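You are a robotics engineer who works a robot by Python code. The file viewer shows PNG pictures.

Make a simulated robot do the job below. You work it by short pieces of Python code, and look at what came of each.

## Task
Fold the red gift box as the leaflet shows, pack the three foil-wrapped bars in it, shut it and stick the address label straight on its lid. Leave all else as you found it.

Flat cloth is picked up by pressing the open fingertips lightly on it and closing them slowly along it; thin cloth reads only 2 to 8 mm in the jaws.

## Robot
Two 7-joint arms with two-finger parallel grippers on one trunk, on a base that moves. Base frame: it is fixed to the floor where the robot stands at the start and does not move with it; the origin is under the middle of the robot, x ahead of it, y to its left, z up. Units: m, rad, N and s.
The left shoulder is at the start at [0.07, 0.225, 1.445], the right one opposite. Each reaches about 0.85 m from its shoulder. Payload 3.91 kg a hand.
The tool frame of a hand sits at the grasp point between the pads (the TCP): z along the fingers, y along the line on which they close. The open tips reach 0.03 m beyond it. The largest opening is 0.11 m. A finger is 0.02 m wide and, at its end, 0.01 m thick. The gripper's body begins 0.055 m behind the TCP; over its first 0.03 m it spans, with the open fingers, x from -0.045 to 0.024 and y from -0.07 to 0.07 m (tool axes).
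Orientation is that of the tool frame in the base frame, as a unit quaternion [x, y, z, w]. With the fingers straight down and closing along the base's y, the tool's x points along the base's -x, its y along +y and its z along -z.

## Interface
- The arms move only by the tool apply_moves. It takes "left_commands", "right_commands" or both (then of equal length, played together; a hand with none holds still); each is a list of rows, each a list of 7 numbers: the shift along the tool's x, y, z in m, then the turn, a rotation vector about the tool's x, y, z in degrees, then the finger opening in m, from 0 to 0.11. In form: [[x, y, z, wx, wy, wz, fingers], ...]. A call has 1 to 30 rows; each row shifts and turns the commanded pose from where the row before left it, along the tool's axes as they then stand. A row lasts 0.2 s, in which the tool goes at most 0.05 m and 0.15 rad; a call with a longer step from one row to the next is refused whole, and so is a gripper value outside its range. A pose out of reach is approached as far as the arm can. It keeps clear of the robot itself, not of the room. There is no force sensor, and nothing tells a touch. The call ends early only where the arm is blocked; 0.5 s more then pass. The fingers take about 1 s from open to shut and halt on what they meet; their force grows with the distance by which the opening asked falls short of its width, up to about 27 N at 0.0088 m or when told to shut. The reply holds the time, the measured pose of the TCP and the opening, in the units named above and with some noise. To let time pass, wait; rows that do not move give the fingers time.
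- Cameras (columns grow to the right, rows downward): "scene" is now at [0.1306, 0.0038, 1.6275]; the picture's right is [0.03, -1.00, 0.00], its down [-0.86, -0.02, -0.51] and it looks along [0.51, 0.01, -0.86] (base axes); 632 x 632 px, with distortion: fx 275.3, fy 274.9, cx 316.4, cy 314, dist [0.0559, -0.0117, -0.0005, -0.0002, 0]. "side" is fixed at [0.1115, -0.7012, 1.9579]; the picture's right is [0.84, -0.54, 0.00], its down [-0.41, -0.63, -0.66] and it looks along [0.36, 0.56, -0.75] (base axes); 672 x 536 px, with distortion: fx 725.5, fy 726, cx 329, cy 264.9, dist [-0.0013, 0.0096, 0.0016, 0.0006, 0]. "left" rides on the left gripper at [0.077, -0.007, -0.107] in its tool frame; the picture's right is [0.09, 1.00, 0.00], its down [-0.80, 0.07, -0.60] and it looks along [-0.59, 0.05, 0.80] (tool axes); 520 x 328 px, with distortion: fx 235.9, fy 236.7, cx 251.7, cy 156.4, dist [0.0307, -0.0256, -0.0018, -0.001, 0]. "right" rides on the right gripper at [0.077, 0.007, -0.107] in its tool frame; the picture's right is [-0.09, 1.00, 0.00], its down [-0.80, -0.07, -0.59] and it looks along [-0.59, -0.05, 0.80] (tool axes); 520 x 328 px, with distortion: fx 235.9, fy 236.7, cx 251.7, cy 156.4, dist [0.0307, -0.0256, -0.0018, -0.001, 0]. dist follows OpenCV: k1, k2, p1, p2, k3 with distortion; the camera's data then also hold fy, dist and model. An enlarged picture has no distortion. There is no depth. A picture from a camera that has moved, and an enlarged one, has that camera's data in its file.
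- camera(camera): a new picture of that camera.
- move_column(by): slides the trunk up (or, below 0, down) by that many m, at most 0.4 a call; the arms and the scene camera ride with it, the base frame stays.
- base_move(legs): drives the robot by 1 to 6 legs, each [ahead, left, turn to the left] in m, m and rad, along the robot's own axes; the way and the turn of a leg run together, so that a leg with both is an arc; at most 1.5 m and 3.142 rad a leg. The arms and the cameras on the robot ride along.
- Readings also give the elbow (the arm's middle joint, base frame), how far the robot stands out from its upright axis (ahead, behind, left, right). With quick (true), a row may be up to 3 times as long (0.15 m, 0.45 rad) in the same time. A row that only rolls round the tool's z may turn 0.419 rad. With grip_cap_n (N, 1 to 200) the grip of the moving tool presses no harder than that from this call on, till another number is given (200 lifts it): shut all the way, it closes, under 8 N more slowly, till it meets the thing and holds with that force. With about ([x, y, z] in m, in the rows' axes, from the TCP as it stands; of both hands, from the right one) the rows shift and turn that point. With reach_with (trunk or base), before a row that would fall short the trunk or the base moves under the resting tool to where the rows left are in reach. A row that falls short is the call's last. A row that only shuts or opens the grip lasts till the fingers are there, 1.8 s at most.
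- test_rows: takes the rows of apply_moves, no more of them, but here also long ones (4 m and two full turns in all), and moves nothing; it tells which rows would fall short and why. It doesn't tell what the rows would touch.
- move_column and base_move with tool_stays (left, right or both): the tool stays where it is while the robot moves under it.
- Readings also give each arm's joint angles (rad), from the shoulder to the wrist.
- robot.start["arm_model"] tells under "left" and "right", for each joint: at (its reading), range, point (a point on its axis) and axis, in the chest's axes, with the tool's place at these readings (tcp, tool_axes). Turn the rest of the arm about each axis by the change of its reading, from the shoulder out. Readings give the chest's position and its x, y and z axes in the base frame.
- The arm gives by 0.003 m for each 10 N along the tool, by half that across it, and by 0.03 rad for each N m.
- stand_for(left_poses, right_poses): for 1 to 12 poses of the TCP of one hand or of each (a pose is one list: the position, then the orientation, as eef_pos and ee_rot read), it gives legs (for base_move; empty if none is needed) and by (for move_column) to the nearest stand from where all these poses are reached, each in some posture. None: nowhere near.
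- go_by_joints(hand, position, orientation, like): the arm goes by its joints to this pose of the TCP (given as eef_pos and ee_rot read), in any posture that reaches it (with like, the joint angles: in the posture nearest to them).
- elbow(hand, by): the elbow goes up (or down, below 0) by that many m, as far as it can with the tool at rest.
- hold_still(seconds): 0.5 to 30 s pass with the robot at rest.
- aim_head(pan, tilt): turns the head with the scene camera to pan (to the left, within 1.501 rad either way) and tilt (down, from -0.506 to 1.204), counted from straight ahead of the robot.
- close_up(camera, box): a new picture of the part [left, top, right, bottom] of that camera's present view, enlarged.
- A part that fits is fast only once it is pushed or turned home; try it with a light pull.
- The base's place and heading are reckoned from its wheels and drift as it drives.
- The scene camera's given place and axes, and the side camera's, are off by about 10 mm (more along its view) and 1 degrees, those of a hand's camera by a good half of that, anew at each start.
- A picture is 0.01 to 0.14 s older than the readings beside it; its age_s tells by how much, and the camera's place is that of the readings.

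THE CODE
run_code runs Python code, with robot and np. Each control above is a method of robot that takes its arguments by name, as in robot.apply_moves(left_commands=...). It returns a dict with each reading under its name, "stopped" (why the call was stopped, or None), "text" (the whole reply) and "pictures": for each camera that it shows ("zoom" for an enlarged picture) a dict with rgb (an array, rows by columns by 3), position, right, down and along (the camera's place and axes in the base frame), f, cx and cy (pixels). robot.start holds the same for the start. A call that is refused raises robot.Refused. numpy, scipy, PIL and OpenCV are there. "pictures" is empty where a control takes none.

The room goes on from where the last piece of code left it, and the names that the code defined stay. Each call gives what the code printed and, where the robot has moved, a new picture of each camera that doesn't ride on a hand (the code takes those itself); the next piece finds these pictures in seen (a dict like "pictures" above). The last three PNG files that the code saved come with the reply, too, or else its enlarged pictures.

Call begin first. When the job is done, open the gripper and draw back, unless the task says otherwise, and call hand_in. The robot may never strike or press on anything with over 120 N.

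Request:
begin()

```text
The code runs in /workdir/runs/start0.
time_s: 0.0
left_eef_pos: [0.4098, 0.5845, 1.0992]
left_ee_rot: [0.0, 1.0, -0.001, -0.001]
left_gripper_width: 0.1102
left_joint angles: [-0.759, 2.065, -0.037, 1.414, -0.754, 0.468, 1.812]
left_elbow: [0.1827, 0.4891, 1.5347]
right_eef_pos: [0.3675, -0.4667, 0.9733]
right_ee_rot: [0.0, 1.0, -0.001, -0.001]
right_gripper_width: 0.1102
right_joint angles: [0.002, 0.005, 0.682, 1.674, 0.035, -1.677, -0.716]
right_elbow: [0.0874, -0.2376, 1.1434]
trunk travel left (down, up): [-0.94, 0.0]
robot x, y, heading: [-0.0002, -0.0037, -0.0]
stands out: [0.456, 0.265, 0.655, 0.537]
chest position: [0.0038, 0.0015, 1.4445]
chest axes: [[1.0, 0.0, -0.003], [0.0, 1.0, -0.0011], [0.003, 0.0011, 1.0]]
head pan, tilt: [0.028, 1.026]
at 0 s; pictures: scene, side
```

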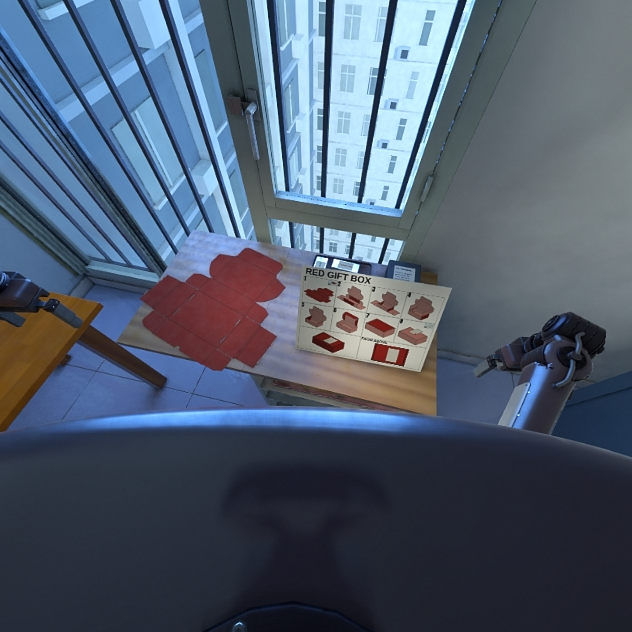

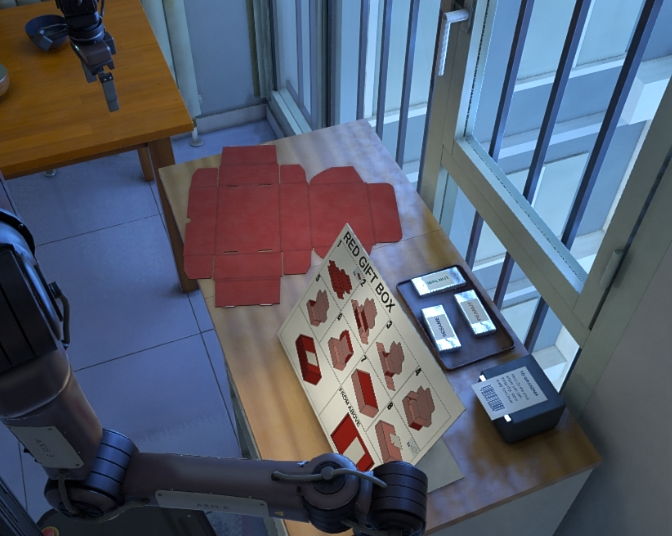

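```python
import pprint
print({k:(v if k!='pictures' else None) for k,v in robot.start.items()})
r=robot.close_up(camera='scene',box=[290,255,460,380])
z=r['pictures']['zoom']; print(z['rgb'].shape, {k:v for k,v in z.items() if k!='rgb'})
from PIL import Image
Image.fromarray(z['rgb']).save('a.png')
r=robot.close_up(camera='scene',box=[130,235,300,385])
Image.fromarray(r['pictures']['zoom']['rgb']).save('b.png')
r=robot.close_up(camera='side',box=[170,130,420,320])
Image.fromarray(r['pictures']['zoom']['rgb']).save('c.png')
```

```text
{'stopped': None, 'text': 'time_s: 0.0\nleft_eef_pos: [0.4098, 0.5845, 1.0992]\nleft_ee_rot: [0.0, 1.0, -0.001, -0.001]\nleft_gripper_width: 0.1102\nleft_joint angles: [-0.759, 2.065, -0.037, 1.414, -0.754, 0.468, 1.812]\nleft_elbow: [0.1827, 0.4891, 1.5347]\nright_eef_pos: [0.3675, -0.4667, 0.9733]\nright_ee_rot: [0.0, 1.0, -0.001, -0.001]\nright_gripper_width: 0.1102\nright_joint angles: [0.002, 0.005, 0.682, 1.674, 0.035, -1.677, -0.716]\nright_elbow: [0.0874, -0.2376, 1.1434]\ntrunk travel left (down, up): [-0.94, 0.0]\nrobot x, y, heading: [-0.0002, -0.0037, -0.0]\nstands out: [0.456, 0.265, 0.655, 0.537]\nchest position: [0.0038, 0.0015, 1.4445]\nchest axes: [[1.0, 0.0, -0.003], [0.0, 1.0, -0.0011], [0.003, 0.0011, 1.0]]\nhead pan, tilt: [0.028, 1.026]', 'time_s': 0.0, 'left_eef_pos': [0.4098, 0.5845, 1.0992], 'left_ee_rot': [0.0, 1.0, -0.001, -0.001], 'left_gripper_width': 0.1102, 'left_joint angles': [-0.759, 2.065, -0.037, 1.414, -0.754, 0.468, 1.812], 'left_elbow': [0.1827, 0.4891, 1.5347], 'right_eef_pos': [0.3675, -0.4667, 0.9733], 'right_ee_rot': [0.0, 1.0, -0.001, -0.001], 'right_gripper_width': 0.1102, 'right_joint angles': [0.002, 0.005, 0.682, 1.674, 0.035, -1.677, -0.716], 'right_elbow': [0.0874, -0.2376, 1.1434], 'trunk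 travel left (down, up)': [-0.94, 0.0], 'robot x, y, heading': [-0.0002, -0.0037, -0.0], 'stands out': [0.456, 0.265, 0.655, 0.537], 'chest position': [0.0038, 0.0015, 1.4445], 'chest axes': [[1.0, 0.0, -0.003], [0.0, 1.0, -0.0011], [0.003, 0.0011, 1.0]], 'head pan, tilt': [0.028, 1.026], 'pictures': None, 'arm_model': {'left': {'at': [-0.75939, 2.06507, -0.03665, 1.41389, -0.75468, 0.46757, 1.81235], 'range': [[-1.15192, 2.96706], [-0.40143, 2.56563], [-2.56563, 2.56563], [0.03491, 2.51327], [-1.46608, 1.46608], [-2.00713, 2.00713], [-3.00197, 3.00197]], 'point': [[0.0657, 0.1534, 0.0006], [0.0657, 0.2234, 0.0006], [0.095, 0.3026, 0.0318], [0.1775, 0.4878, 0.0902], [0.3946, 0.5494, -0.085], [0.403, 0.5823, -0.1519], [0.4033, 0.5824, -0.2069]], 'axis': [[0.0, -1.0, -0.0011], [0.7273, 0.0007, -0.6864], [-0.3256, -0.8799, -0.346], [-0.6305, 0.4748, -0.6141], [-0.2115, -0.8663, -0.4526], [-0.9709, 0.2394, -0.0044], [-0.0048, -0.001, 1.0]], 'slides': [False, False, False, False, False, False, False], 'tcp': [0.4039, 0.5825, -0.3419], 'tool_axes': [[-1.0, 0.0002, -0.0048], [0.0002, 1.0, 0.001], [0.0048, 0.001, -1.0]]}, 'right': {'at': [0.00192, 0.00471, 0.68155, 1.67447, 0.03421, -1.67744, -0.71541], 'range': [[-1.15192, 2.96706], [-0.40143, 2.56563], [-2.56563, 2.56563], [0.03491, 2.51327], [-1.46608, 1.46608], [-2.00713, 2.00713], [-3.00197, 3.00197]], 'point': [[0.0657, -0.1566, 0.0002], [0.0657, -0.2266, 0.0001], [0.0662, -0.2269, -0.0899], [0.0827, -0.2402, -0.2997], [0.3044, -0.4201, -0.2884], [0.3606, -0.469, -0.2802], [0.3609, -0.469, -0.3352]], 'axis': [[0.0, -1.0, -0.0011], [-1.0, 0.0, -0.0048], [0.0048, -0.0036, -1.0], [-0.63, -0.7766, -0.0002], [0.0852, -0.0688, -0.994], [-0.656, -0.7547, -0.004], [0.0048, 0.0011, -1.0]], 'slides': [False, False, False, False, False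, False, False], 'tcp': [0.3616, -0.4688, -0.4702], 'tool_axes': [[-1.0, 0.0001, -0.0048], [0.0001, 1.0, 0.0011], [0.0048, 0.0011, -1.0]]}}}
(632, 632, 3) {'position': array([0.1306, 0.0038, 1.6275]), 'right': array([ 0.0278, -0.9996,  0.001 ]), 'down': array([-0.8569, -0.0244, -0.5149]), 'along': array([ 0.5148,  0.0135, -0.8572]), 'f': 1035.7, 'cx': 99.0, 'cy': 302.7, 'age_s': 0.11}
at 0 s; pictures: a.png, b.png, c.png
```

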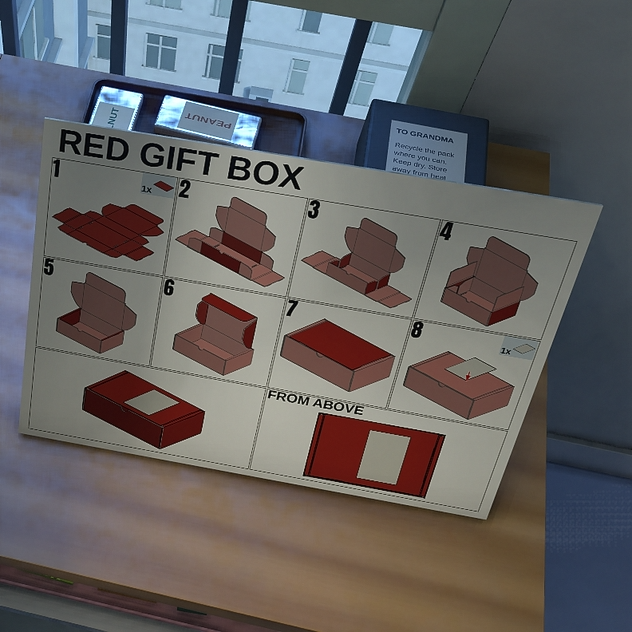

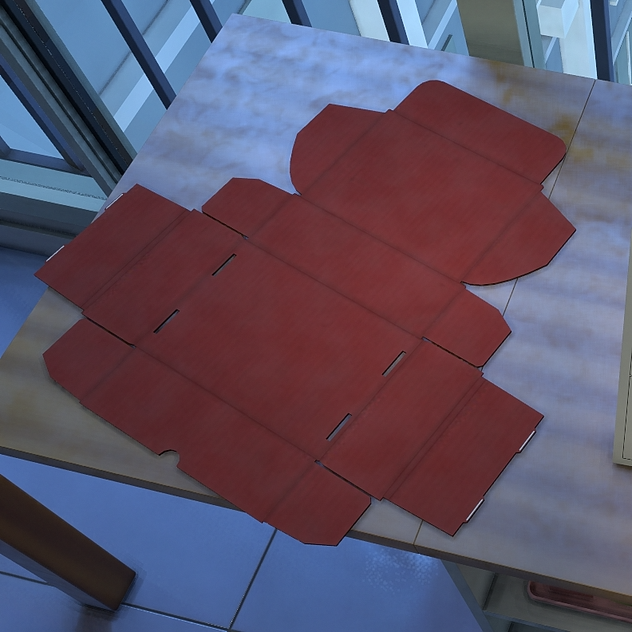

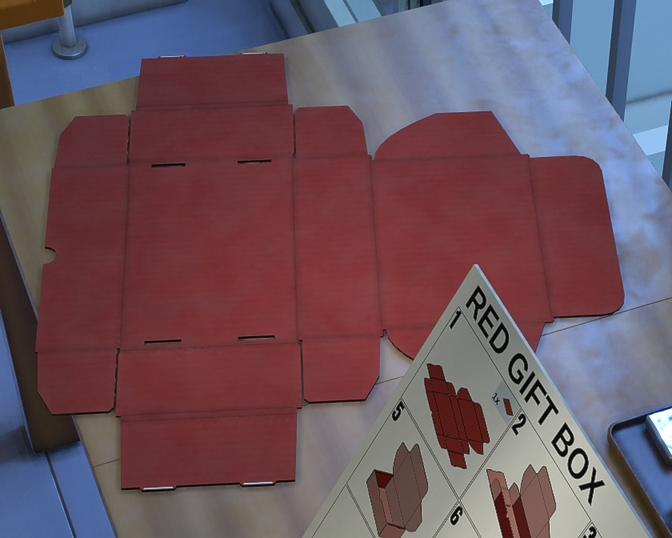

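```python
def zoom(cam,box,name=None):
    r=robot.close_up(camera=cam,box=box); z=r['pictures']['zoom']
    if name: Image.fromarray(z['rgb']).save(name)
    return z
zoom('scene',[298,272,372,346],'a.png')
zoom('scene',[365,280,449,364],'b.png')
zoom('scene',[295,310,420,378],'c.png')
```

```text
at 0 s; pictures: a.png, b.png, c.png
```

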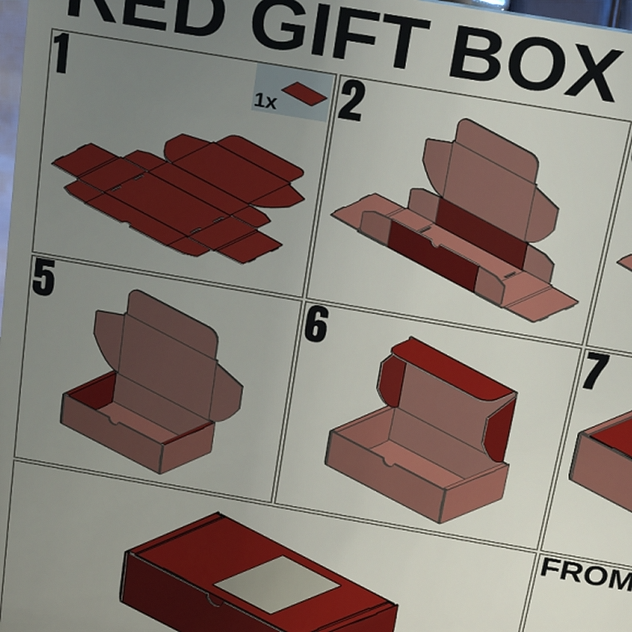

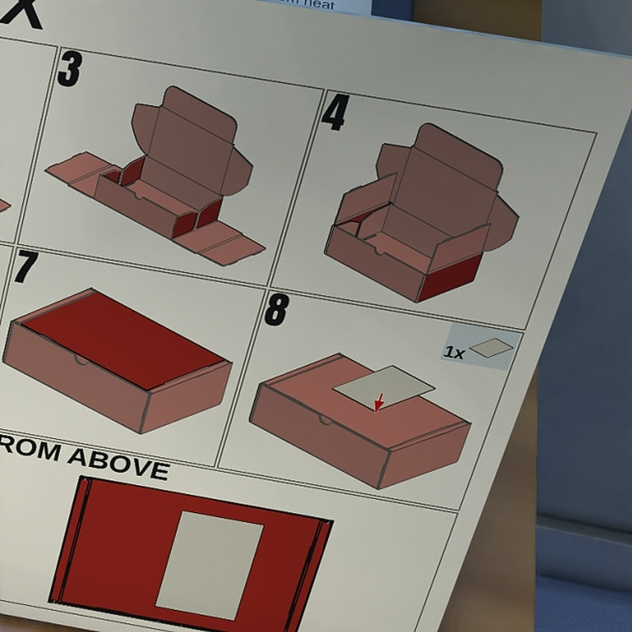

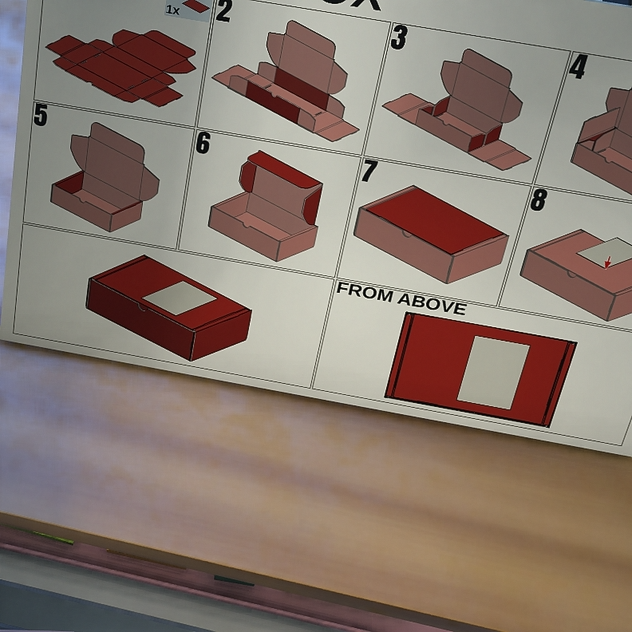

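```python
import cv2
from scipy.spatial.transform import Rotation as Rot
zoom('side',[380,250,570,450],'a.png')
zoom('side',[465,345,575,450],'b.png')
zoom('scene',[365,330,420,375],'c.png')
r=robot.camera(camera='side'); print({k:v for k,v in r['pictures']['side'].items() if k!='rgb'})
print(r.keys())
```

```text
{'position': array([ 0.1115, -0.7012,  1.9579]), 'right': array([ 0.8403, -0.5421,  0.    ]), 'down': array([-0.4057, -0.6289, -0.6632]), 'along': array([ 0.3595,  0.5573, -0.7485]), 'f': 725.5, 'cx': 329.0, 'cy': 264.9, 'fy': 726.0, 'dist': array([-0.0013,  0.0096,  0.0016,  0.0006,  0.    ]), 'model': 'radial', 'age_s': 0.094}
dict_keys(['stopped', 'text', 'taken', 'pictures'])
at 0 s; pictures: a.png, b.png, c.png
```

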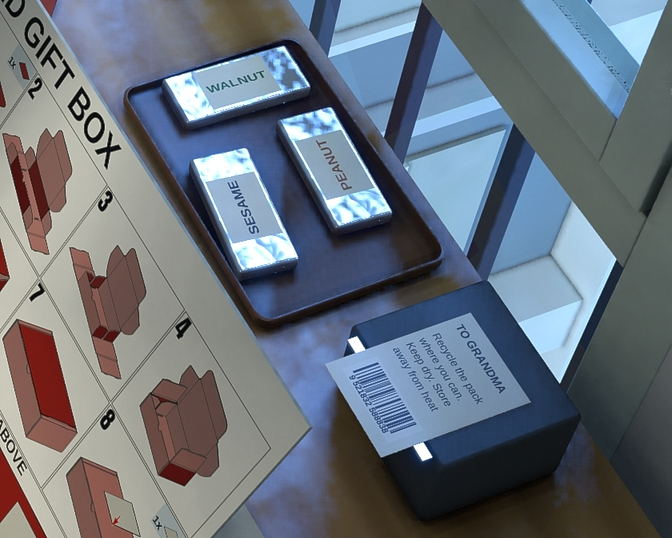

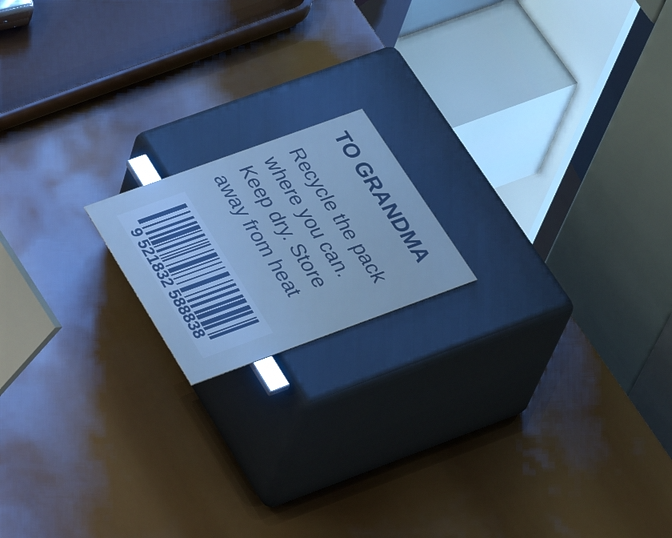

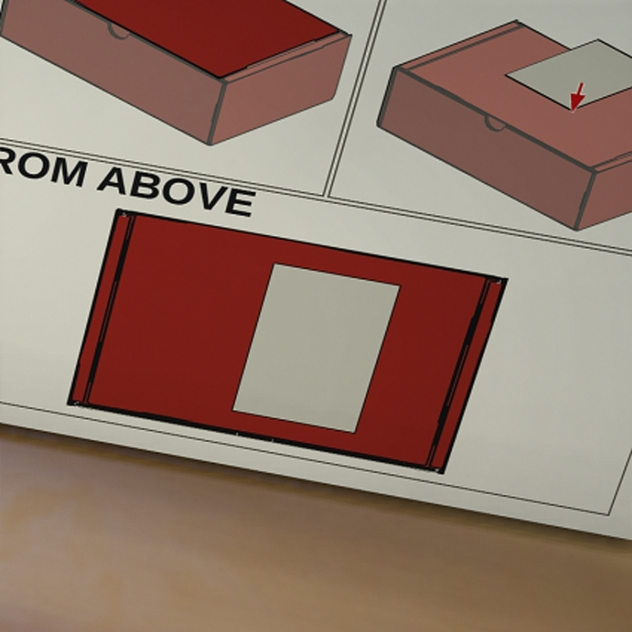

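```python
np.set_printoptions(precision=4,suppress=True,linewidth=160)
def Kd(p):
    K=np.array([[p['f'],0,p['cx']],[0,p.get('fy',p['f']),p['cy']],[0,0,1.]])
    d=np.array(p['dist'],float) if 'dist' in p else np.zeros(5)
    return K,d
def RC(p): 
    M=np.array([p['right'],p['down'],p['along']],float).T
    u,s,vt=np.linalg.svd(M); return u@vt
def ray(p,uv):
    K,d=Kd(p)
    n=cv2.undistortPoints(np.array([[uv]],float),K,d)[0,0]
    v=RC(p)@np.array([n[0],n[1],1.]); return np.array(p['position'],float),v/np.linalg.norm(v)
def onz(p,uv,z):
    o,v=ray(p,uv); return o+v*(z-o[2])/v[2]
def onplane(p,uv,P0,n):
    o,v=ray(p,uv); return o+v*np.dot(np.array(P0)-o,n)/np.dot(v,n)
def proj(p,X):
    K,d=Kd(p); X=np.atleast_2d(np.array(X,float))
    Xc=(X-np.array(p['position']))@RC(p)
    uv,_=cv2.projectPoints(Xc.reshape(-1,1,3),np.zeros(3),np.zeros(3),K,d)
    return uv.reshape(-1,2)
def tri(*obs):
    A=np.zeros((3,3));b=np.zeros(3);rs=[]
    for p,uv in obs:
        o,v=ray(p,uv);M=np.eye(3)-np.outer(v,v);A+=M;b+=M@o;rs.append((o,M))
    X=np.linalg.solve(A,b)
    return X,[round(float(np.linalg.norm(M@(X-o))),4) for o,M in rs]
zs=zoom('scene',[130,235,300,385]); zd=zoom('side',[170,130,420,320])
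pairs={'slotLF':((167,321),(168,165)),'slotLB':((224,264),(255,161)),'slotRF':((339,426),(163,342)),'slotRB':((394,363),(256,338)),
'Lwing f':((34,274),(141,59)),'Lwing b':((136,184),(285,54)),'Rwing f':((454,536),(121,489)),'Rwing b':((544,416),(295,482)),
'table far left':((232,14),(537,-2))}
for k,(a,b) in pairs.items(): print(k,*tri((zs,a),(zd,b)))
```

```text
slotLF [0.6188 0.5022 0.7968] [0.0068, 0.0068]
slotLB [0.6869 0.4682 0.7934] [0.0062, 0.0062]
slotRF [0.5221 0.3275 0.7826] [0.0076, 0.0076]
slotRB [0.5877 0.2897 0.7829] [0.007, 0.007]
Lwing f [0.6613 0.6355 0.8062] [0.0068, 0.0068]
Lwing b [0.7826 0.5821 0.7936] [0.0054, 0.0054]
Rwing f [0.4257 0.213  0.7754] [0.0076, 0.0076]
Rwing b [0.5424 0.1486 0.7726] [0.0071, 0.0071]
table far left [1.0632 0.568  0.7564] [0.0094, 0.0094]
at 0 s; pictures: 012_zoom.png, 013_zoom.png
```

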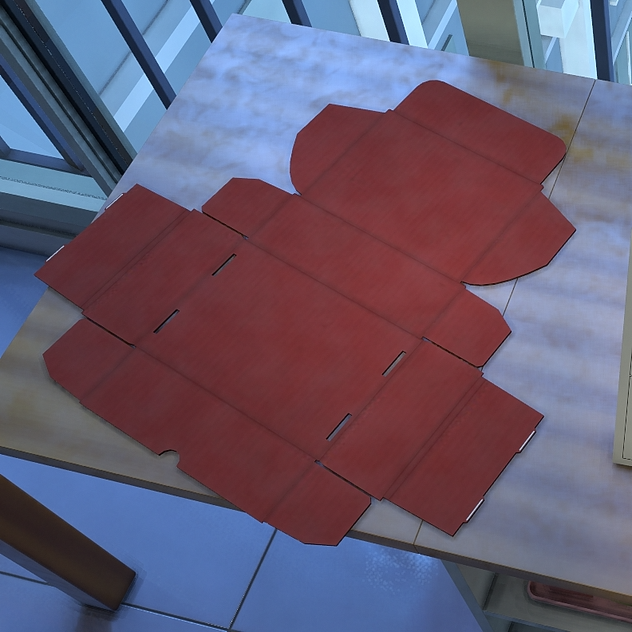

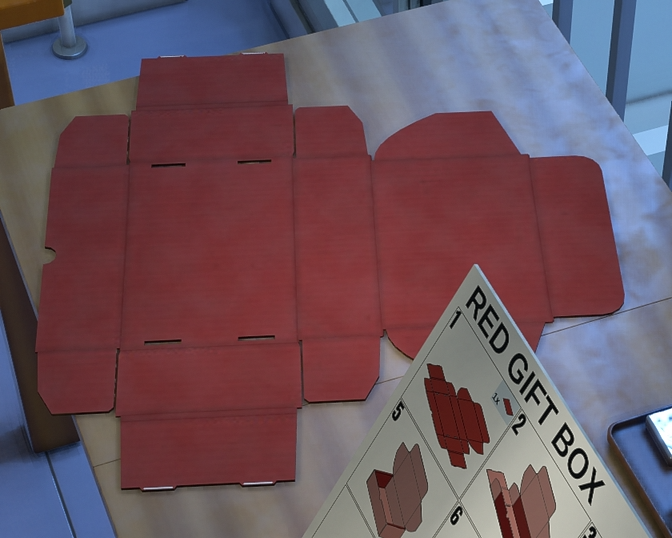

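```python
def ortho(p,z,x0,x1,y0,y1,res=0.002,grid=0.1,name=None):
    xs=np.arange(x1,x0,-res); ys=np.arange(y1,y0,-res)
    X,Y=np.meshgrid(xs,ys,indexing='ij')
    P=np.stack([X.ravel(),Y.ravel(),np.full(X.size,z)],1)
    uv=proj(p,P).astype(np.float32)
    dep=(P-np.array(p['position']))@np.array(p['along'])
    uv[dep<0.01]=-1
    im=cv2.remap(np.ascontiguousarray(p['rgb']),uv[:,0].reshape(X.shape),uv[:,1].reshape(X.shape),cv2.INTER_CUBIC)
    if grid:
        for x in np.arange(np.ceil(x0/grid)*grid,x1,grid):
            r=int((x1-x)/res); cv2.line(im,(0,r),(im.shape[1],r),(0,255,0),1); cv2.putText(im,'%.2f'%x,(2,r-2),0,0.4,(255,255,0),1)
        for y in np.arange(np.ceil(y0/grid)*grid,y1,grid):
            c=int((y1-y)/res); cv2.line(im,(c,0),(c,im.shape[0]),(0,255,0),1); cv2.putText(im,'%.2f'%y,(c+2,12),0,0.4,(255,255,0),1)
    if name: Image.fromarray(im).save(name)
    return im
z1=zoom('scene',[90,160,490,460])
ortho(z1,0.78,0.1,1.2,-0.6,0.9,0.0015,name='a.png')
ortho(robot.camera(camera='side')['pictures']['side'],0.78,0.1,1.2,-0.6,0.9,0.0015,name='b.png')
pl=robot.camera(camera='left')['pictures']['left']; pr=robot.camera(camera='right')['pictures']['right']
Image.fromarray(np.vstack([pl['rgb'],pr['rgb']])).save('c.png')
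print({k:v for k,v in pl.items() if k!='rgb'})
```

```text
{'position': array([0.3333, 0.5776, 1.2049]), 'right': array([-0.0883,  0.9961, -0.0001]), 'down': array([0.802 , 0.0711, 0.5931]), 'along': array([ 0.5909,  0.0522, -0.8051]), 'f': 235.9, 'cx': 251.7, 'cy': 156.4, 'fy': 236.7, 'dist': array([ 0.0307, -0.0256, -0.0018, -0.001 ,  0.    ]), 'model': 'radial', 'age_s': 0.123}
at 0 s; pictures: a.png, b.png, c.png
```

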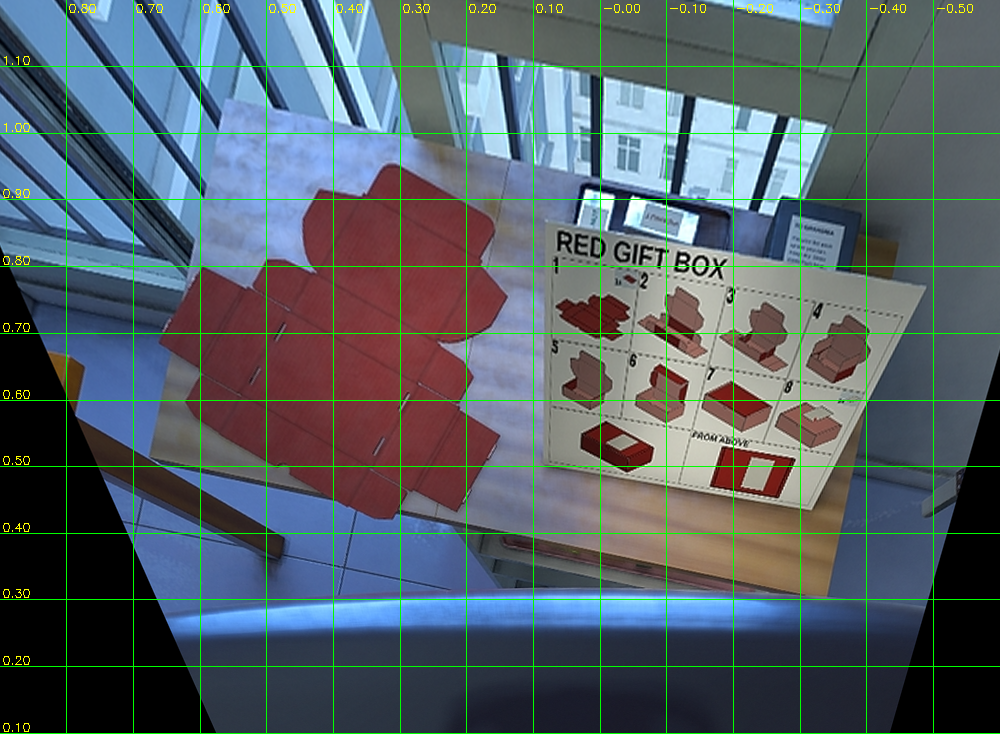

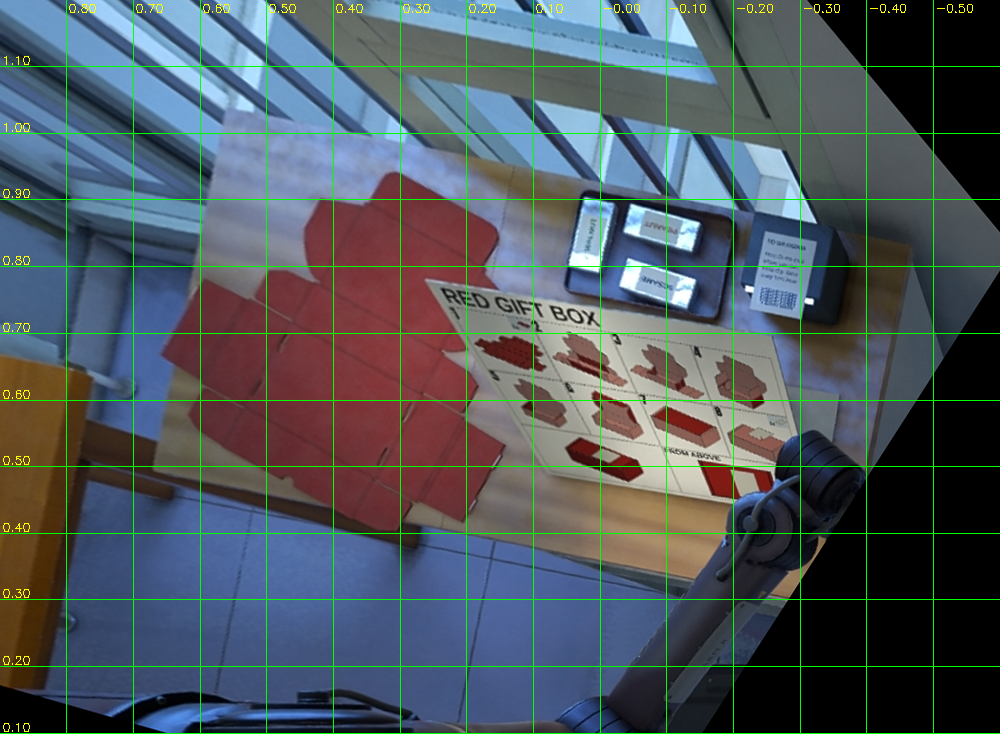

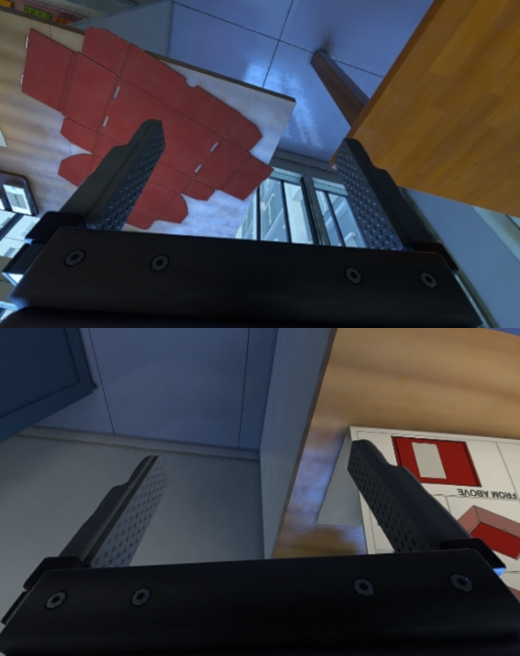

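```python
r=robot.aim_head(pan=1.0,tilt=0.8)
p=robot.camera(camera='scene')['pictures']['scene']; Image.fromarray(p['rgb']).save('a.png')
print(p['position'])
ortho(p,0.76,-0.5,1.2,-0.1,1.6,0.002,name='b.png')
r=robot.aim_head(pan=0.55,tilt=0.8)
print(r['text'])
```

```text
[0.1043 0.0785 1.6466]
time_s: 3.0
left_eef_pos: [0.4096, 0.5847, 1.0993]
left_ee_rot: [0.0, 1.0, -0.001, -0.001]
left_gripper_width: 0.1102
left_joint angles: [-0.759, 2.065, -0.037, 1.412, -0.756, 0.469, 1.812]
left_elbow: [0.1827, 0.4891, 1.5347]
right_eef_pos: [0.3676, -0.4668, 0.9732]
right_ee_rot: [0.0, 1.0, -0.001, -0.001]
right_gripper_width: 0.1102
right_joint angles: [0.002, 0.007, 0.679, 1.674, 0.035, -1.677, -0.714]
right_elbow: [0.0874, -0.2376, 1.1434]
trunk travel left (down, up): [-0.94, 0.0]
robot x, y, heading: [-0.0002, -0.0037, -0.0]
stands out: [0.455, 0.265, 0.655, 0.537]
chest position: [0.0037, 0.0015, 1.4445]
chest axes: [[1.0, 0.0, -0.0029], [0.0, 1.0, -0.0011], [0.0029, 0.0011, 1.0]]
head pan, tilt: [0.55, 0.799]
at 3 s; pictures: scene, side, a.png, b.png
```

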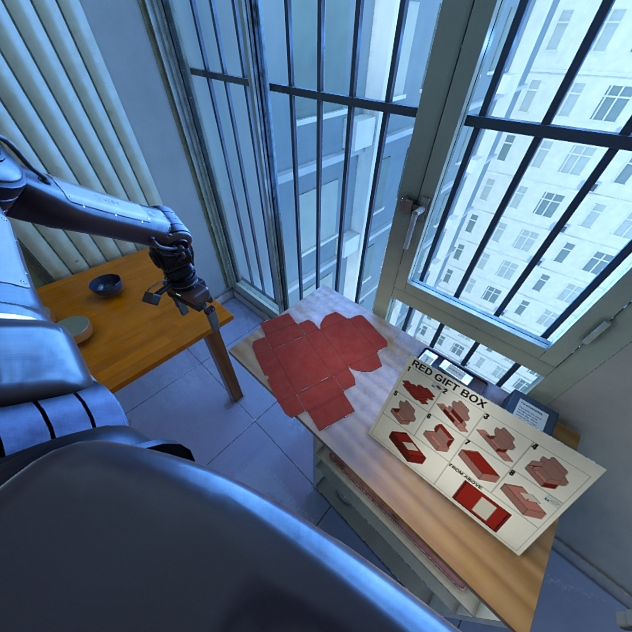

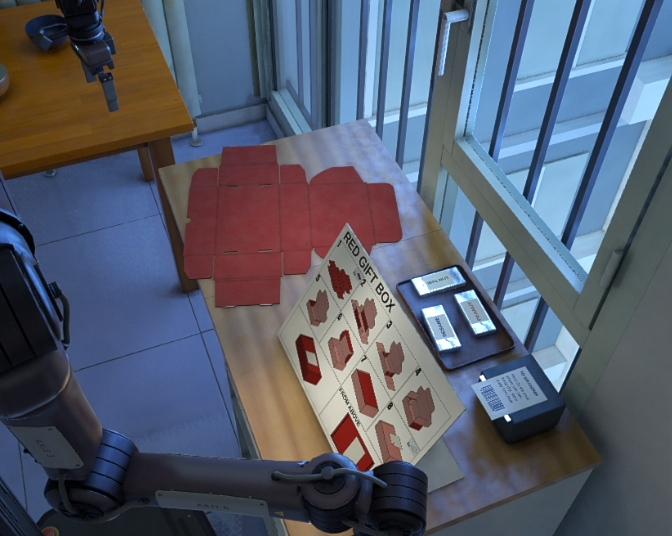

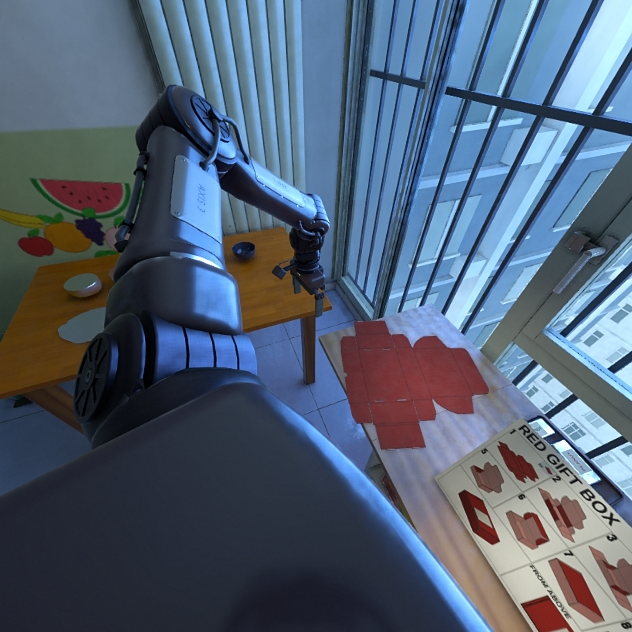

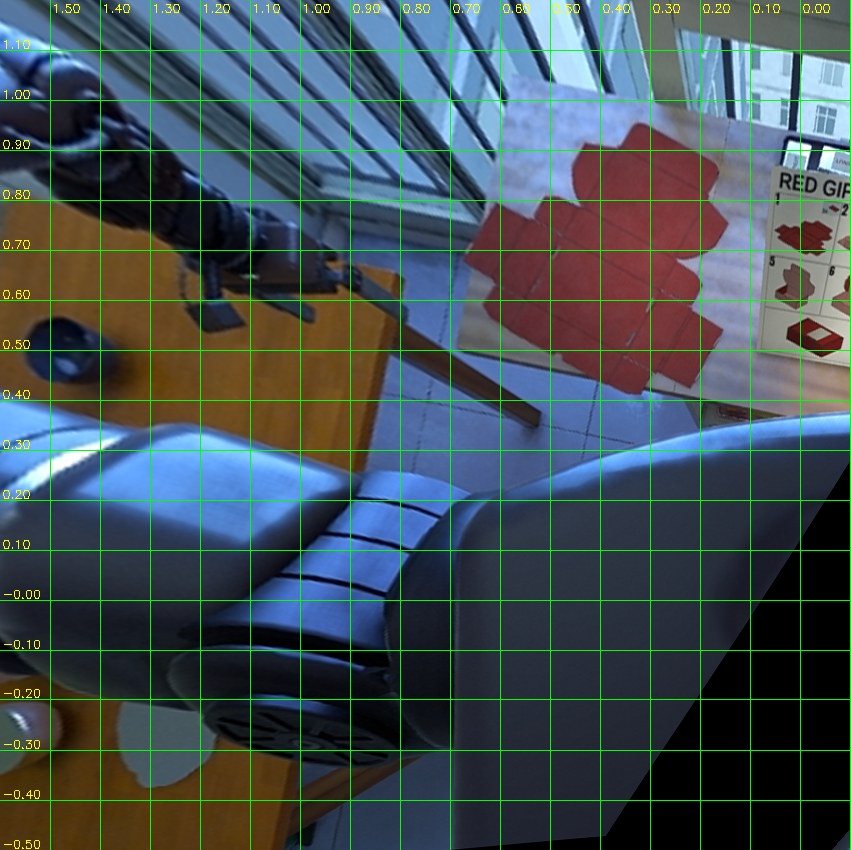

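```python
from scipy.spatial.transform import Slerp
S={}   # last readings
CMD={}
def upd(r):
    for k,v in r.items():
        if k not in('pictures','text'): S[k]=v
    return r
def meas(h): return np.array(S[h+'_eef_pos'],float),Rot.from_quat(S[h+'_ee_rot']).as_matrix()
GR={'left':0.11,'right':0.11}
def sync(h=None):
    for k in ([h] if h else ['left','right']): CMD[k]=meas(k)
upd(r); sync()
def Rz(a): return Rot.from_euler('z',a,degrees=True).as_matrix()
def Ry(a): return Rot.from_euler('y',a,degrees=True).as_matrix()
def Rx(a): return Rot.from_euler('x',a,degrees=True).as_matrix()
RD=np.diag([-1.,1,-1])
def ang(Ra,Rb): return np.linalg.norm(Rot.from_matrix(Ra.T@Rb).as_rotvec())
def interp(a,b,n):
    rv=Rot.from_matrix(a[1].T@b[1]).as_rotvec()
    return [(a[0]+(b[0]-a[0])*i/n,a[1]@Rot.from_rotvec(rv*i/n).as_matrix()) for i in range(1,n+1)]
def expand(h,wps,v,w):
    cur=CMD[h]; out=[]; g=GR[h]
    for wp in wps:
        p=np.array(wp[0],float) if wp[0] is not None else cur[0]
        R=wp[1] if len(wp)>1 and wp[1] is not None else cur[1]
        g1=wp[2] if len(wp)>2 and wp[2] is not None else g
        n=max(1,int(np.ceil(max(np.linalg.norm(p-cur[0])/v,ang(cur[1],R)/w)-1e-9)))
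        for q in interp(cur,(p,R),n): out.append((q[0],q[1],g1))
        cur=(p,R); g=g1
    return out
def torows(start,seq):
    rows=[];p,R=start
    for q,Q,g in seq:
        rows.append([float(x) for x in list(R.T@(q-p))+list(np.degrees(Rot.from_matrix(R.T@Q).as_rotvec()))+[min(0.11,max(0,g))]]); p,R=q,Q
    return rows
def err(h):
    m=meas(h); return m[0]-CMD[h][0], np.degrees(Rot.from_matrix(m[1]@CMD[h][1].T).as_rotvec())
def play(seqs,quiet=False,**kw):
    n=max(len(s) for s in seqs.values())
    for h in seqs: seqs[h]=seqs[h]+[seqs[h][-1]]*(n-len(seqs[h]))
    for i in range(0,n,30):
        a={h+'_commands':torows(CMD[h],s[i:i+30]) for h,s in seqs.items()}
        r=upd(robot.apply_moves(**a,**kw))
        for h,s in seqs.items():
            l=s[i:i+30][-1]; CMD[h]=(l[0],l[1]); GR[h]=l[2]
        if r['stopped']:
            print('STOPPED',r['stopped']); print(r['text']); 
            for h in seqs: print(h,'err',*err(h))
            sync(); raise RuntimeError('stopped')
    if not quiet:
        for h in seqs: print(h,'pos',meas(h)[0],'err mm',np.round(err(h)[0]*1000,1),'deg',np.round(err(h)[1],1),'w',S[h+'_gripper_width'],'t',S['time_s'])
    return r
def go(left=None,right=None,v=0.04,w=0.12,**kw):
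    seqs={}
    if left is not None: seqs['left']=expand('left',left,v,w)
    if right is not None: seqs['right']=expand('right',right,v,w)
    return play(seqs,**kw)
def grip(h,g,**kw):
    return go(**{h:[(None,None,g)]},**kw)
def cam(c,name=None):
    p=robot.camera(camera=c)['pictures'][c]
    if name: Image.fromarray(p['rgb']).save(name)
    return p
r=go(right=[([0.3675,-0.4667,1.15],RD),([0.40,-0.25,1.18],RD)],left=[([0.41,0.58,1.15],RD),([0.42,0.25,1.18],RD)])
print(r['text'])
```

```text
left pos [0.4106 0.5037 1.1584] err mm [ -9.4 253.7 -21.6] deg [-0.1  0.1  0. ] w 0.1102 t 4.9
right pos [ 0.3668 -0.4693  1.0904] err mm [ -33.2 -219.3  -89.6] deg [-0.1  0.1  0. ] w 0.1102 t 4.9
time_s: 4.9
left_eef_pos: [0.4106, 0.5037, 1.1584]
left_ee_rot: [0.0, 1.0, -0.001, -0.001]
left_gripper_width: 0.1102
left_joint angles: [-0.461, 2.091, -0.061, 1.709, -0.939, 0.384, 1.944]
left_elbow: [0.1559, 0.485, 1.5675]
right_eef_pos: [0.3668, -0.4693, 1.0904]
right_ee_rot: [0.0, 1.0, -0.001, -0.001]
right_gripper_width: 0.1102
right_joint angles: [0.058, 0.077, 0.67, 1.915, 0.058, -2.007, -0.724]
right_elbow: [0.1031, -0.2595, 1.1448]
right hand out of reach, approached as far as the arm can: row 4 (row 4: joint 6 at its end (1 is at the shoulder); short by 0.023 m and 0.0 rad)
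left joints allow a turn about the tool's z of: [5.236, -1.222]
right joints allow a turn about the tool's z of: [0.0, -2.443]
trunk travel left (down, up): [-0.94, 0.0]
robot x, y, heading: [-0.0002, -0.0037, -0.0]
stands out: [0.46, 0.265, 0.575, 0.539]
chest position: [0.0039, 0.0022, 1.4455]
chest axes: [[1.0, 0.0, -0.0028], [0.0, 1.0, -0.0007], [0.0028, 0.0007, 1.0]]
head pan, tilt: [0.55, 0.799]
at 5 s; pictures: scene, side
```

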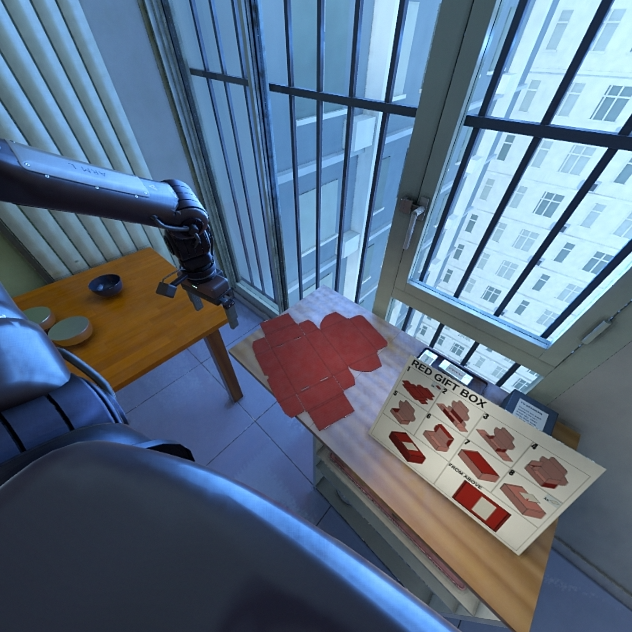

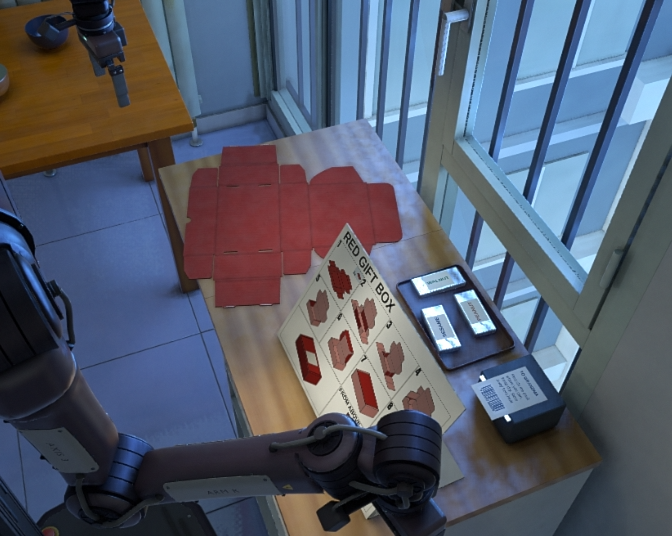

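```python
print([k for k in r.keys()])
sync()
AM=robot.start['arm_model']
def chest():
    return np.array(S['chest position'],float),np.array(S['chest axes'],float).T
def rod(a,t):
    K=np.array([[0,-a[2],a[1]],[a[2],0,-a[0]],[-a[1],a[0],0]]); return np.eye(3)+np.sin(t)*K+(1-np.cos(t))*K@K
for h in AM:
    m=AM[h]; m['ax']=np.array(m['axis'],float); m['ax']/=np.linalg.norm(m['ax'],axis=1)[:,None]; m['pt']=np.array(m['point'],float); m['rg']=np.array(m['range'])
    u,s,vt=np.linalg.svd(np.array(m['tool_axes']).T); m['R0']=u@vt
def fk(h,q,ch=None):
    m=AM[h]; cp,cR=ch or chest(); R=cR.copy(); t=cp.copy(); pts=[];axs=[]
    for i in range(7):
        pts.append(R@m['pt'][i]+t); axs.append(R@m['ax'][i])
        Ri=rod(m['ax'][i],q[i]-m['at'][i]); t=t+R@(m['pt'][i]-Ri@m['pt'][i]); R=R@Ri
    return R@np.array(m['tcp'])+t,R@m['R0'],np.array(pts),np.array(axs)
for h in ['left','right']:
    p,R,pts,axs=fk(h,S[h+'_joint angles']); print(p,meas(h)[0],ang(R,meas(h)[1]),pts[3],S[h+'_elbow'])
    p,R,pts,axs=fk(h,np.zeros(7)); print('zero',p,'\n',R,'\n',pts,'\n',axs)
def ik(h,p,R,q0,ch=None,it=100,center=0.0):
    m=AM[h]; q=np.array(q0,float); lo,hi=m['rg'][:,0]+0.02,m['rg'][:,1]-0.02; mid=(lo+hi)/2; half=(hi-lo)/2
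    ch=ch or chest()
    for k in range(it):
        pc,Rc,pts,axs=fk(h,q,ch)
        e=np.r_[p-pc,0.3*Rot.from_matrix(R@Rc.T).as_rotvec()]
        if np.linalg.norm(e)<2e-4 and (center==0 or k>it*0.6): break
        J=np.vstack([np.cross(axs,pc-pts).T,0.3*axs.T])
        for _ in range(3):
            Ji=J.T@np.linalg.inv(J@J.T+1e-4*np.eye(6)); dq=Ji@e
            if center and k<it*0.6:
                x=(q-mid)/half; dq+=(np.eye(7)-Ji@J)@(-center*x**5)
            bad=((q<=lo+1e-6)&(dq<0))|((q>=hi-1e-6)&(dq>0))
            if not bad.any(): break
            J=J.copy(); J[:,bad]=0
        n=np.abs(dq).max()
        if n>0.3: dq*=0.3/n
        q=np.clip(q+dq,lo,hi)
    pc,Rc,pts,axs=fk(h,q,ch)
    e=np.linalg.norm(np.r_[p-pc,0.3*Rot.from_matrix(R@Rc.T).as_rotvec()])
    return q,e,float(np.min(np.minimum(q-m['rg'][:,0],m['rg'][:,1]-q))),pts
```

```text
['stopped', 'text', 'time_s', 'left_eef_pos', 'left_ee_rot', 'left_gripper_width', 'left_joint angles', 'left_elbow', 'right_eef_pos', 'right_ee_rot', 'right_gripper_width', 'right_joint angles', 'right_elbow', 'right hand out of reach, approached as far as the arm can', "left joints allow a turn about the tool's z of", "right joints allow a turn about the tool's z of", 'trunk travel left (down, up)', 'robot x, y, heading', 'stands out', 'chest position', 'chest axes', 'head pan, tilt', 'pictures']
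[0.4073 0.5043 1.1613] [0.4106 0.5037 1.1584] 0.001929972789125062 [0.1534 0.4865 1.5696] [0.1559, 0.485, 1.5675]
zero [0.0696 0.226  0.5957] 
 [[-1.      0.0002  0.    ]
 [ 0.0002  1.      0.0005]
 [-0.      0.0005 -1.    ]] 
 [[0.0696 0.1556 1.4458]
 [0.0697 0.2256 1.4458]
 [0.0696 0.2257 1.3558]
 [0.0897 0.2257 1.1457]
 [0.0697 0.2259 0.8607]
 [0.0697 0.2259 0.7857]
 [0.0697 0.2259 0.7307]] 
 [[-0.     -1.     -0.0004]
 [ 1.     -0.0001  0.0001]
 [-0.     -0.0004  1.    ]
 [-0.0001 -1.     -0.0004]
 [ 1.     -0.0001  0.0001]
 [-0.0002 -1.     -0.0004]
 [-0.     -0.0005  1.    ]]
[ 0.3637 -0.4693  1.0932] [ 0.3668 -0.4693  1.0904] 0.004408847190023512 [ 0.1026 -0.2597  1.1489] [0.1031, -0.2595, 1.1448]
zero [ 0.0698 -0.224   0.5957] 
 [[-1.      0.      0.    ]
 [ 0.      1.      0.0004]
 [-0.      0.0004 -1.    ]] 
 [[ 0.0696 -0.1544  1.4456]
 [ 0.0696 -0.2244  1.4456]
 [ 0.0697 -0.2243  1.3556]
 [ 0.0896 -0.2242  1.1456]
 [ 0.0696 -0.2242  0.8606]
 [ 0.0696 -0.2241  0.7857]
 [ 0.0697 -0.2241  0.7307]] 
 [[-0.     -1.     -0.0004]
 [-1.     -0.     -0.0001]
 [ 0.0001  0.0004 -1.    ]
 [ 0.     -1.     -0.0004]
 [-1.      0.     -0.0001]
 [-0.     -1.     -0.0004]
 [ 0.      0.0004 -1.    ]]
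at 5 s; pictures: none, as the robot has not moved
```

```python
rng=np.random.default_rng(0)
def best_ik(h,p,R,ch=None,n=8,seeds=None):
    m=AM[h]; out=[]
    sg=1 if h=='left' else -1
    sd=seeds or [np.array(x,float) for x in [[0.5,1.0,-0.3,1.2,0,-0.8,0],[0.2,1.6,0,1.4,-0.7,-0.2,1.5],[0.8,0.4,-0.5,1.0,0,-1.5,-1],[1.0,1.2,-1.0,1.2,-0.5,-1,0.5],[0.5,1.0,0.3,1.2,0.5,-0.8,-2],[0.5,1.0,-0.3,1.2,0,-0.8,2.4]]]
    for q0 in sd:
        q,e,mg,pts=ik(h,p,R,q0,ch,it=60,center=0.3)
        if e<1e-3: out.append((mg,q,pts))
    out.sort(key=lambda x:-x[0]); return out
import time
t0=time.time()
for hz in [1.445,1.35,1.25]:
  ch=(np.array([0.004,0,hz]),np.eye(3))
  for x in [0.40,0.5,0.6]:
    s=''
    for nm,R in [('down',RD),('tiltL45',Rx(-45)@RD),('fwd45',Ry(-45)@RD),('back30',Ry(30)@RD),('tiltL80',Rx(-80)@RD),('fwd80',Ry(-80)@RD)]:
        o=best_ik('left',np.array([x,0.05,0.82]),R,ch)
        s+=' %s:%s'%(nm,'%.2f'%o[0][0] if o else '--')
    print(hz,x,s)
print(time.time()-t0)
```

```text
1.445 0.4  down:0.59 tiltL45:0.67 fwd45:0.72 back30:0.20 tiltL80:-- fwd80:0.16
1.445 0.5  down:0.36 tiltL45:0.25 fwd45:0.61 back30:-- tiltL80:-- fwd80:--
1.445 0.6  down:-- tiltL45:-- fwd45:0.33 back30:-- tiltL80:-- fwd80:--
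1.35 0.4  down:0.43 tiltL45:0.59 fwd45:0.66 back30:0.13 tiltL80:0.77 fwd80:0.49
1.35 0.5  down:0.40 tiltL45:0.52 fwd45:0.83 back30:-- tiltL80:0.25 fwd80:0.47
1.35 0.6  down:0.22 tiltL45:-- fwd45:0.67 back30:-- tiltL80:-- fwd80:0.30
1.25 0.4  down:0.21 tiltL45:0.54 fwd45:0.55 back30:0.13 tiltL80:0.78 fwd80:0.57
1.25 0.5  down:0.27 tiltL45:0.47 fwd45:0.77 back30:-- tiltL80:0.61 fwd80:0.58
1.25 0.6  down:0.32 tiltL45:0.44 fwd45:0.82 back30:-- tiltL80:-- fwd80:0.58
13.093344449996948
at 5 s; pictures: none, as the robot has not moved
```

```python
_play=play
def play(seqs,quiet=False,**kw):
    n=max(len(s) for s in seqs.values())
    for h in seqs: seqs[h]=seqs[h]+[seqs[h][-1]]*(n-len(seqs[h]))
    for i in range(0,n,30):
        a={h+'_commands':torows(CMD[h],s[i:i+30]) for h,s in seqs.items()}
        r=upd(robot.apply_moves(**a,**kw))
        for h,s in seqs.items():
            l=s[i:i+30][-1]; CMD[h]=(l[0],l[1]); GR[h]=l[2]
        if r['stopped'] or 'out of reach' in r['text']:
            print('STOPPED',r['stopped']); print(r['text']); 
            for h in seqs: print(h,'err',*err(h))
            for h in seqs: sync(h)
            raise RuntimeError('stopped')
    if not quiet:
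        for h in seqs: print(h,'pos',meas(h)[0],'err mm',np.round(err(h)[0]*1000,1),'deg',np.round(err(h)[1],1),'w',S[h+'_gripper_width'],'t',S['time_s'])
    return r
def gj(h,p,R,like=None):
    kw={} if like is None else {'like':[float(x) for x in like]}
    r=upd(robot.go_by_joints(hand=h,position=[float(x) for x in p],orientation=[float(x) for x in Rot.from_matrix(R).as_quat()],**kw))
    if r['stopped']: print('STOPPED',r['stopped'],r['text'])
    sync(h); print(h,meas(h)[0],S[h+'_joint angles'],'elbow',S[h+'_elbow']); return r
o=best_ik('right',np.array([0.38,-0.25,1.13]),RD)
for mg,q,pts in o: print(mg,q,pts[3])
gj('right',[0.38,-0.25,1.13],RD,o[0][1])
go(left=[([0.38,0.25,1.13],RD)])
print(S['stands out'],S['left_joint angles'],S['left_elbow'])
```

```text
0.2427278669003593 [-0.9092  2.3007  0.5536  2.1692 -0.9412  0.0961  2.7079] [ 0.244  -0.441   1.5597]
0.11561225343857595 [ 1.6941  1.0884 -1.9038  2.1242 -1.3505 -0.068   2.5896] [ 0.2251 -0.4814  1.4583]
0.11450118253069541 [ 1.6919  1.0888 -1.9012  2.1241 -1.3516 -0.0685  2.5894] [ 0.225  -0.4814  1.458 ]
right [ 0.3805 -0.2506  1.129 ] [-0.913, 2.281, 0.56, 2.183, -0.953, 0.079, 2.707] elbow [0.2416, -0.4446, 1.5578]
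left pos [0.3803 0.2536 1.1317] err mm [0.3 3.6 1.7] deg [ 0.2 -0.1  0.1] w 0.1102 t 12.6
[0.429, 0.265, 0.51, 0.523] [-0.833, 2.358, 0.452, 2.196, -0.857, 0.113, 2.737] [0.2468, 0.4293, 1.5802]
at 13 s; pictures: scene, side
```

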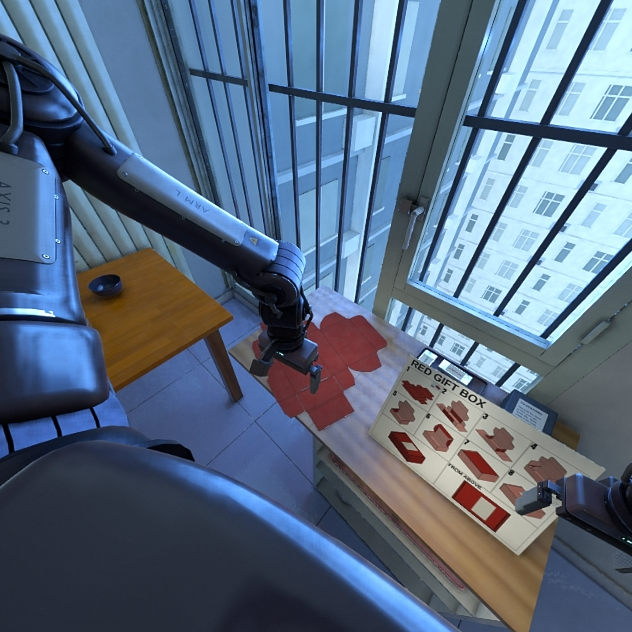

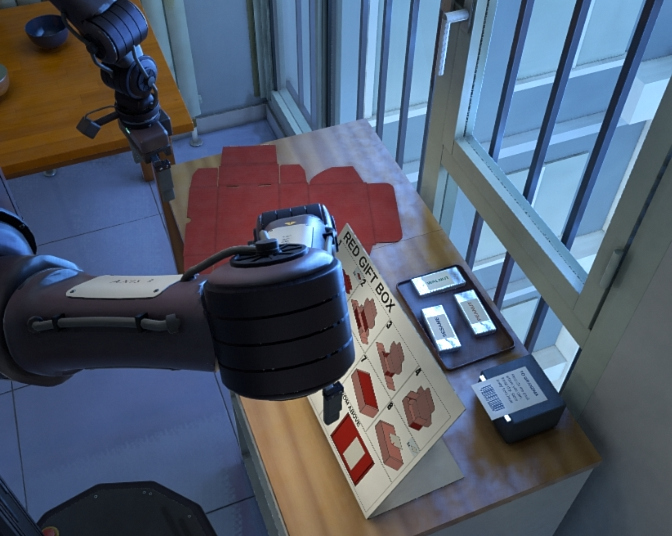

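```python
r=upd(robot.base_move(legs=[[0,0,float(np.radians(-11.7))],[0.0,0.50,0]])); print(r['text']); sync()
r=upd(robot.aim_head(pan=0,tilt=1.0))
```

```text
time_s: 16.7
left_eef_pos: [0.5264, 0.6622, 1.1316]
left_ee_rot: [0.103, 0.995, 0.002, 0.002]
left_gripper_width: 0.1102
left_joint angles: [-0.833, 2.36, 0.452, 2.196, -0.857, 0.113, 2.737]
left_elbow: [0.4302, 0.8664, 1.5815]
right_eef_pos: [0.4223, 0.1697, 1.1296]
right_ee_rot: [0.103, 0.995, 0.001, 0.001]
right_gripper_width: 0.1102
right_joint angles: [-0.897, 2.293, 0.543, 2.189, -0.937, 0.084, 2.712]
right_elbow: [0.2469, 0.0113, 1.5582]
trunk travel left (down, up): [-0.941, -0.001]
robot x, y, heading: [0.1025, 0.4959, -0.208]
stands out: [0.429, 0.265, 0.507, 0.525]
chest position: [0.108, 0.4926, 1.4467]
chest axes: [[0.9785, -0.2062, -0.0036], [0.2062, 0.9785, 0.0017], [0.0032, -0.0024, 1.0]]
head pan, tilt: [0.55, 0.799]
at 18 s; pictures: scene, side
```

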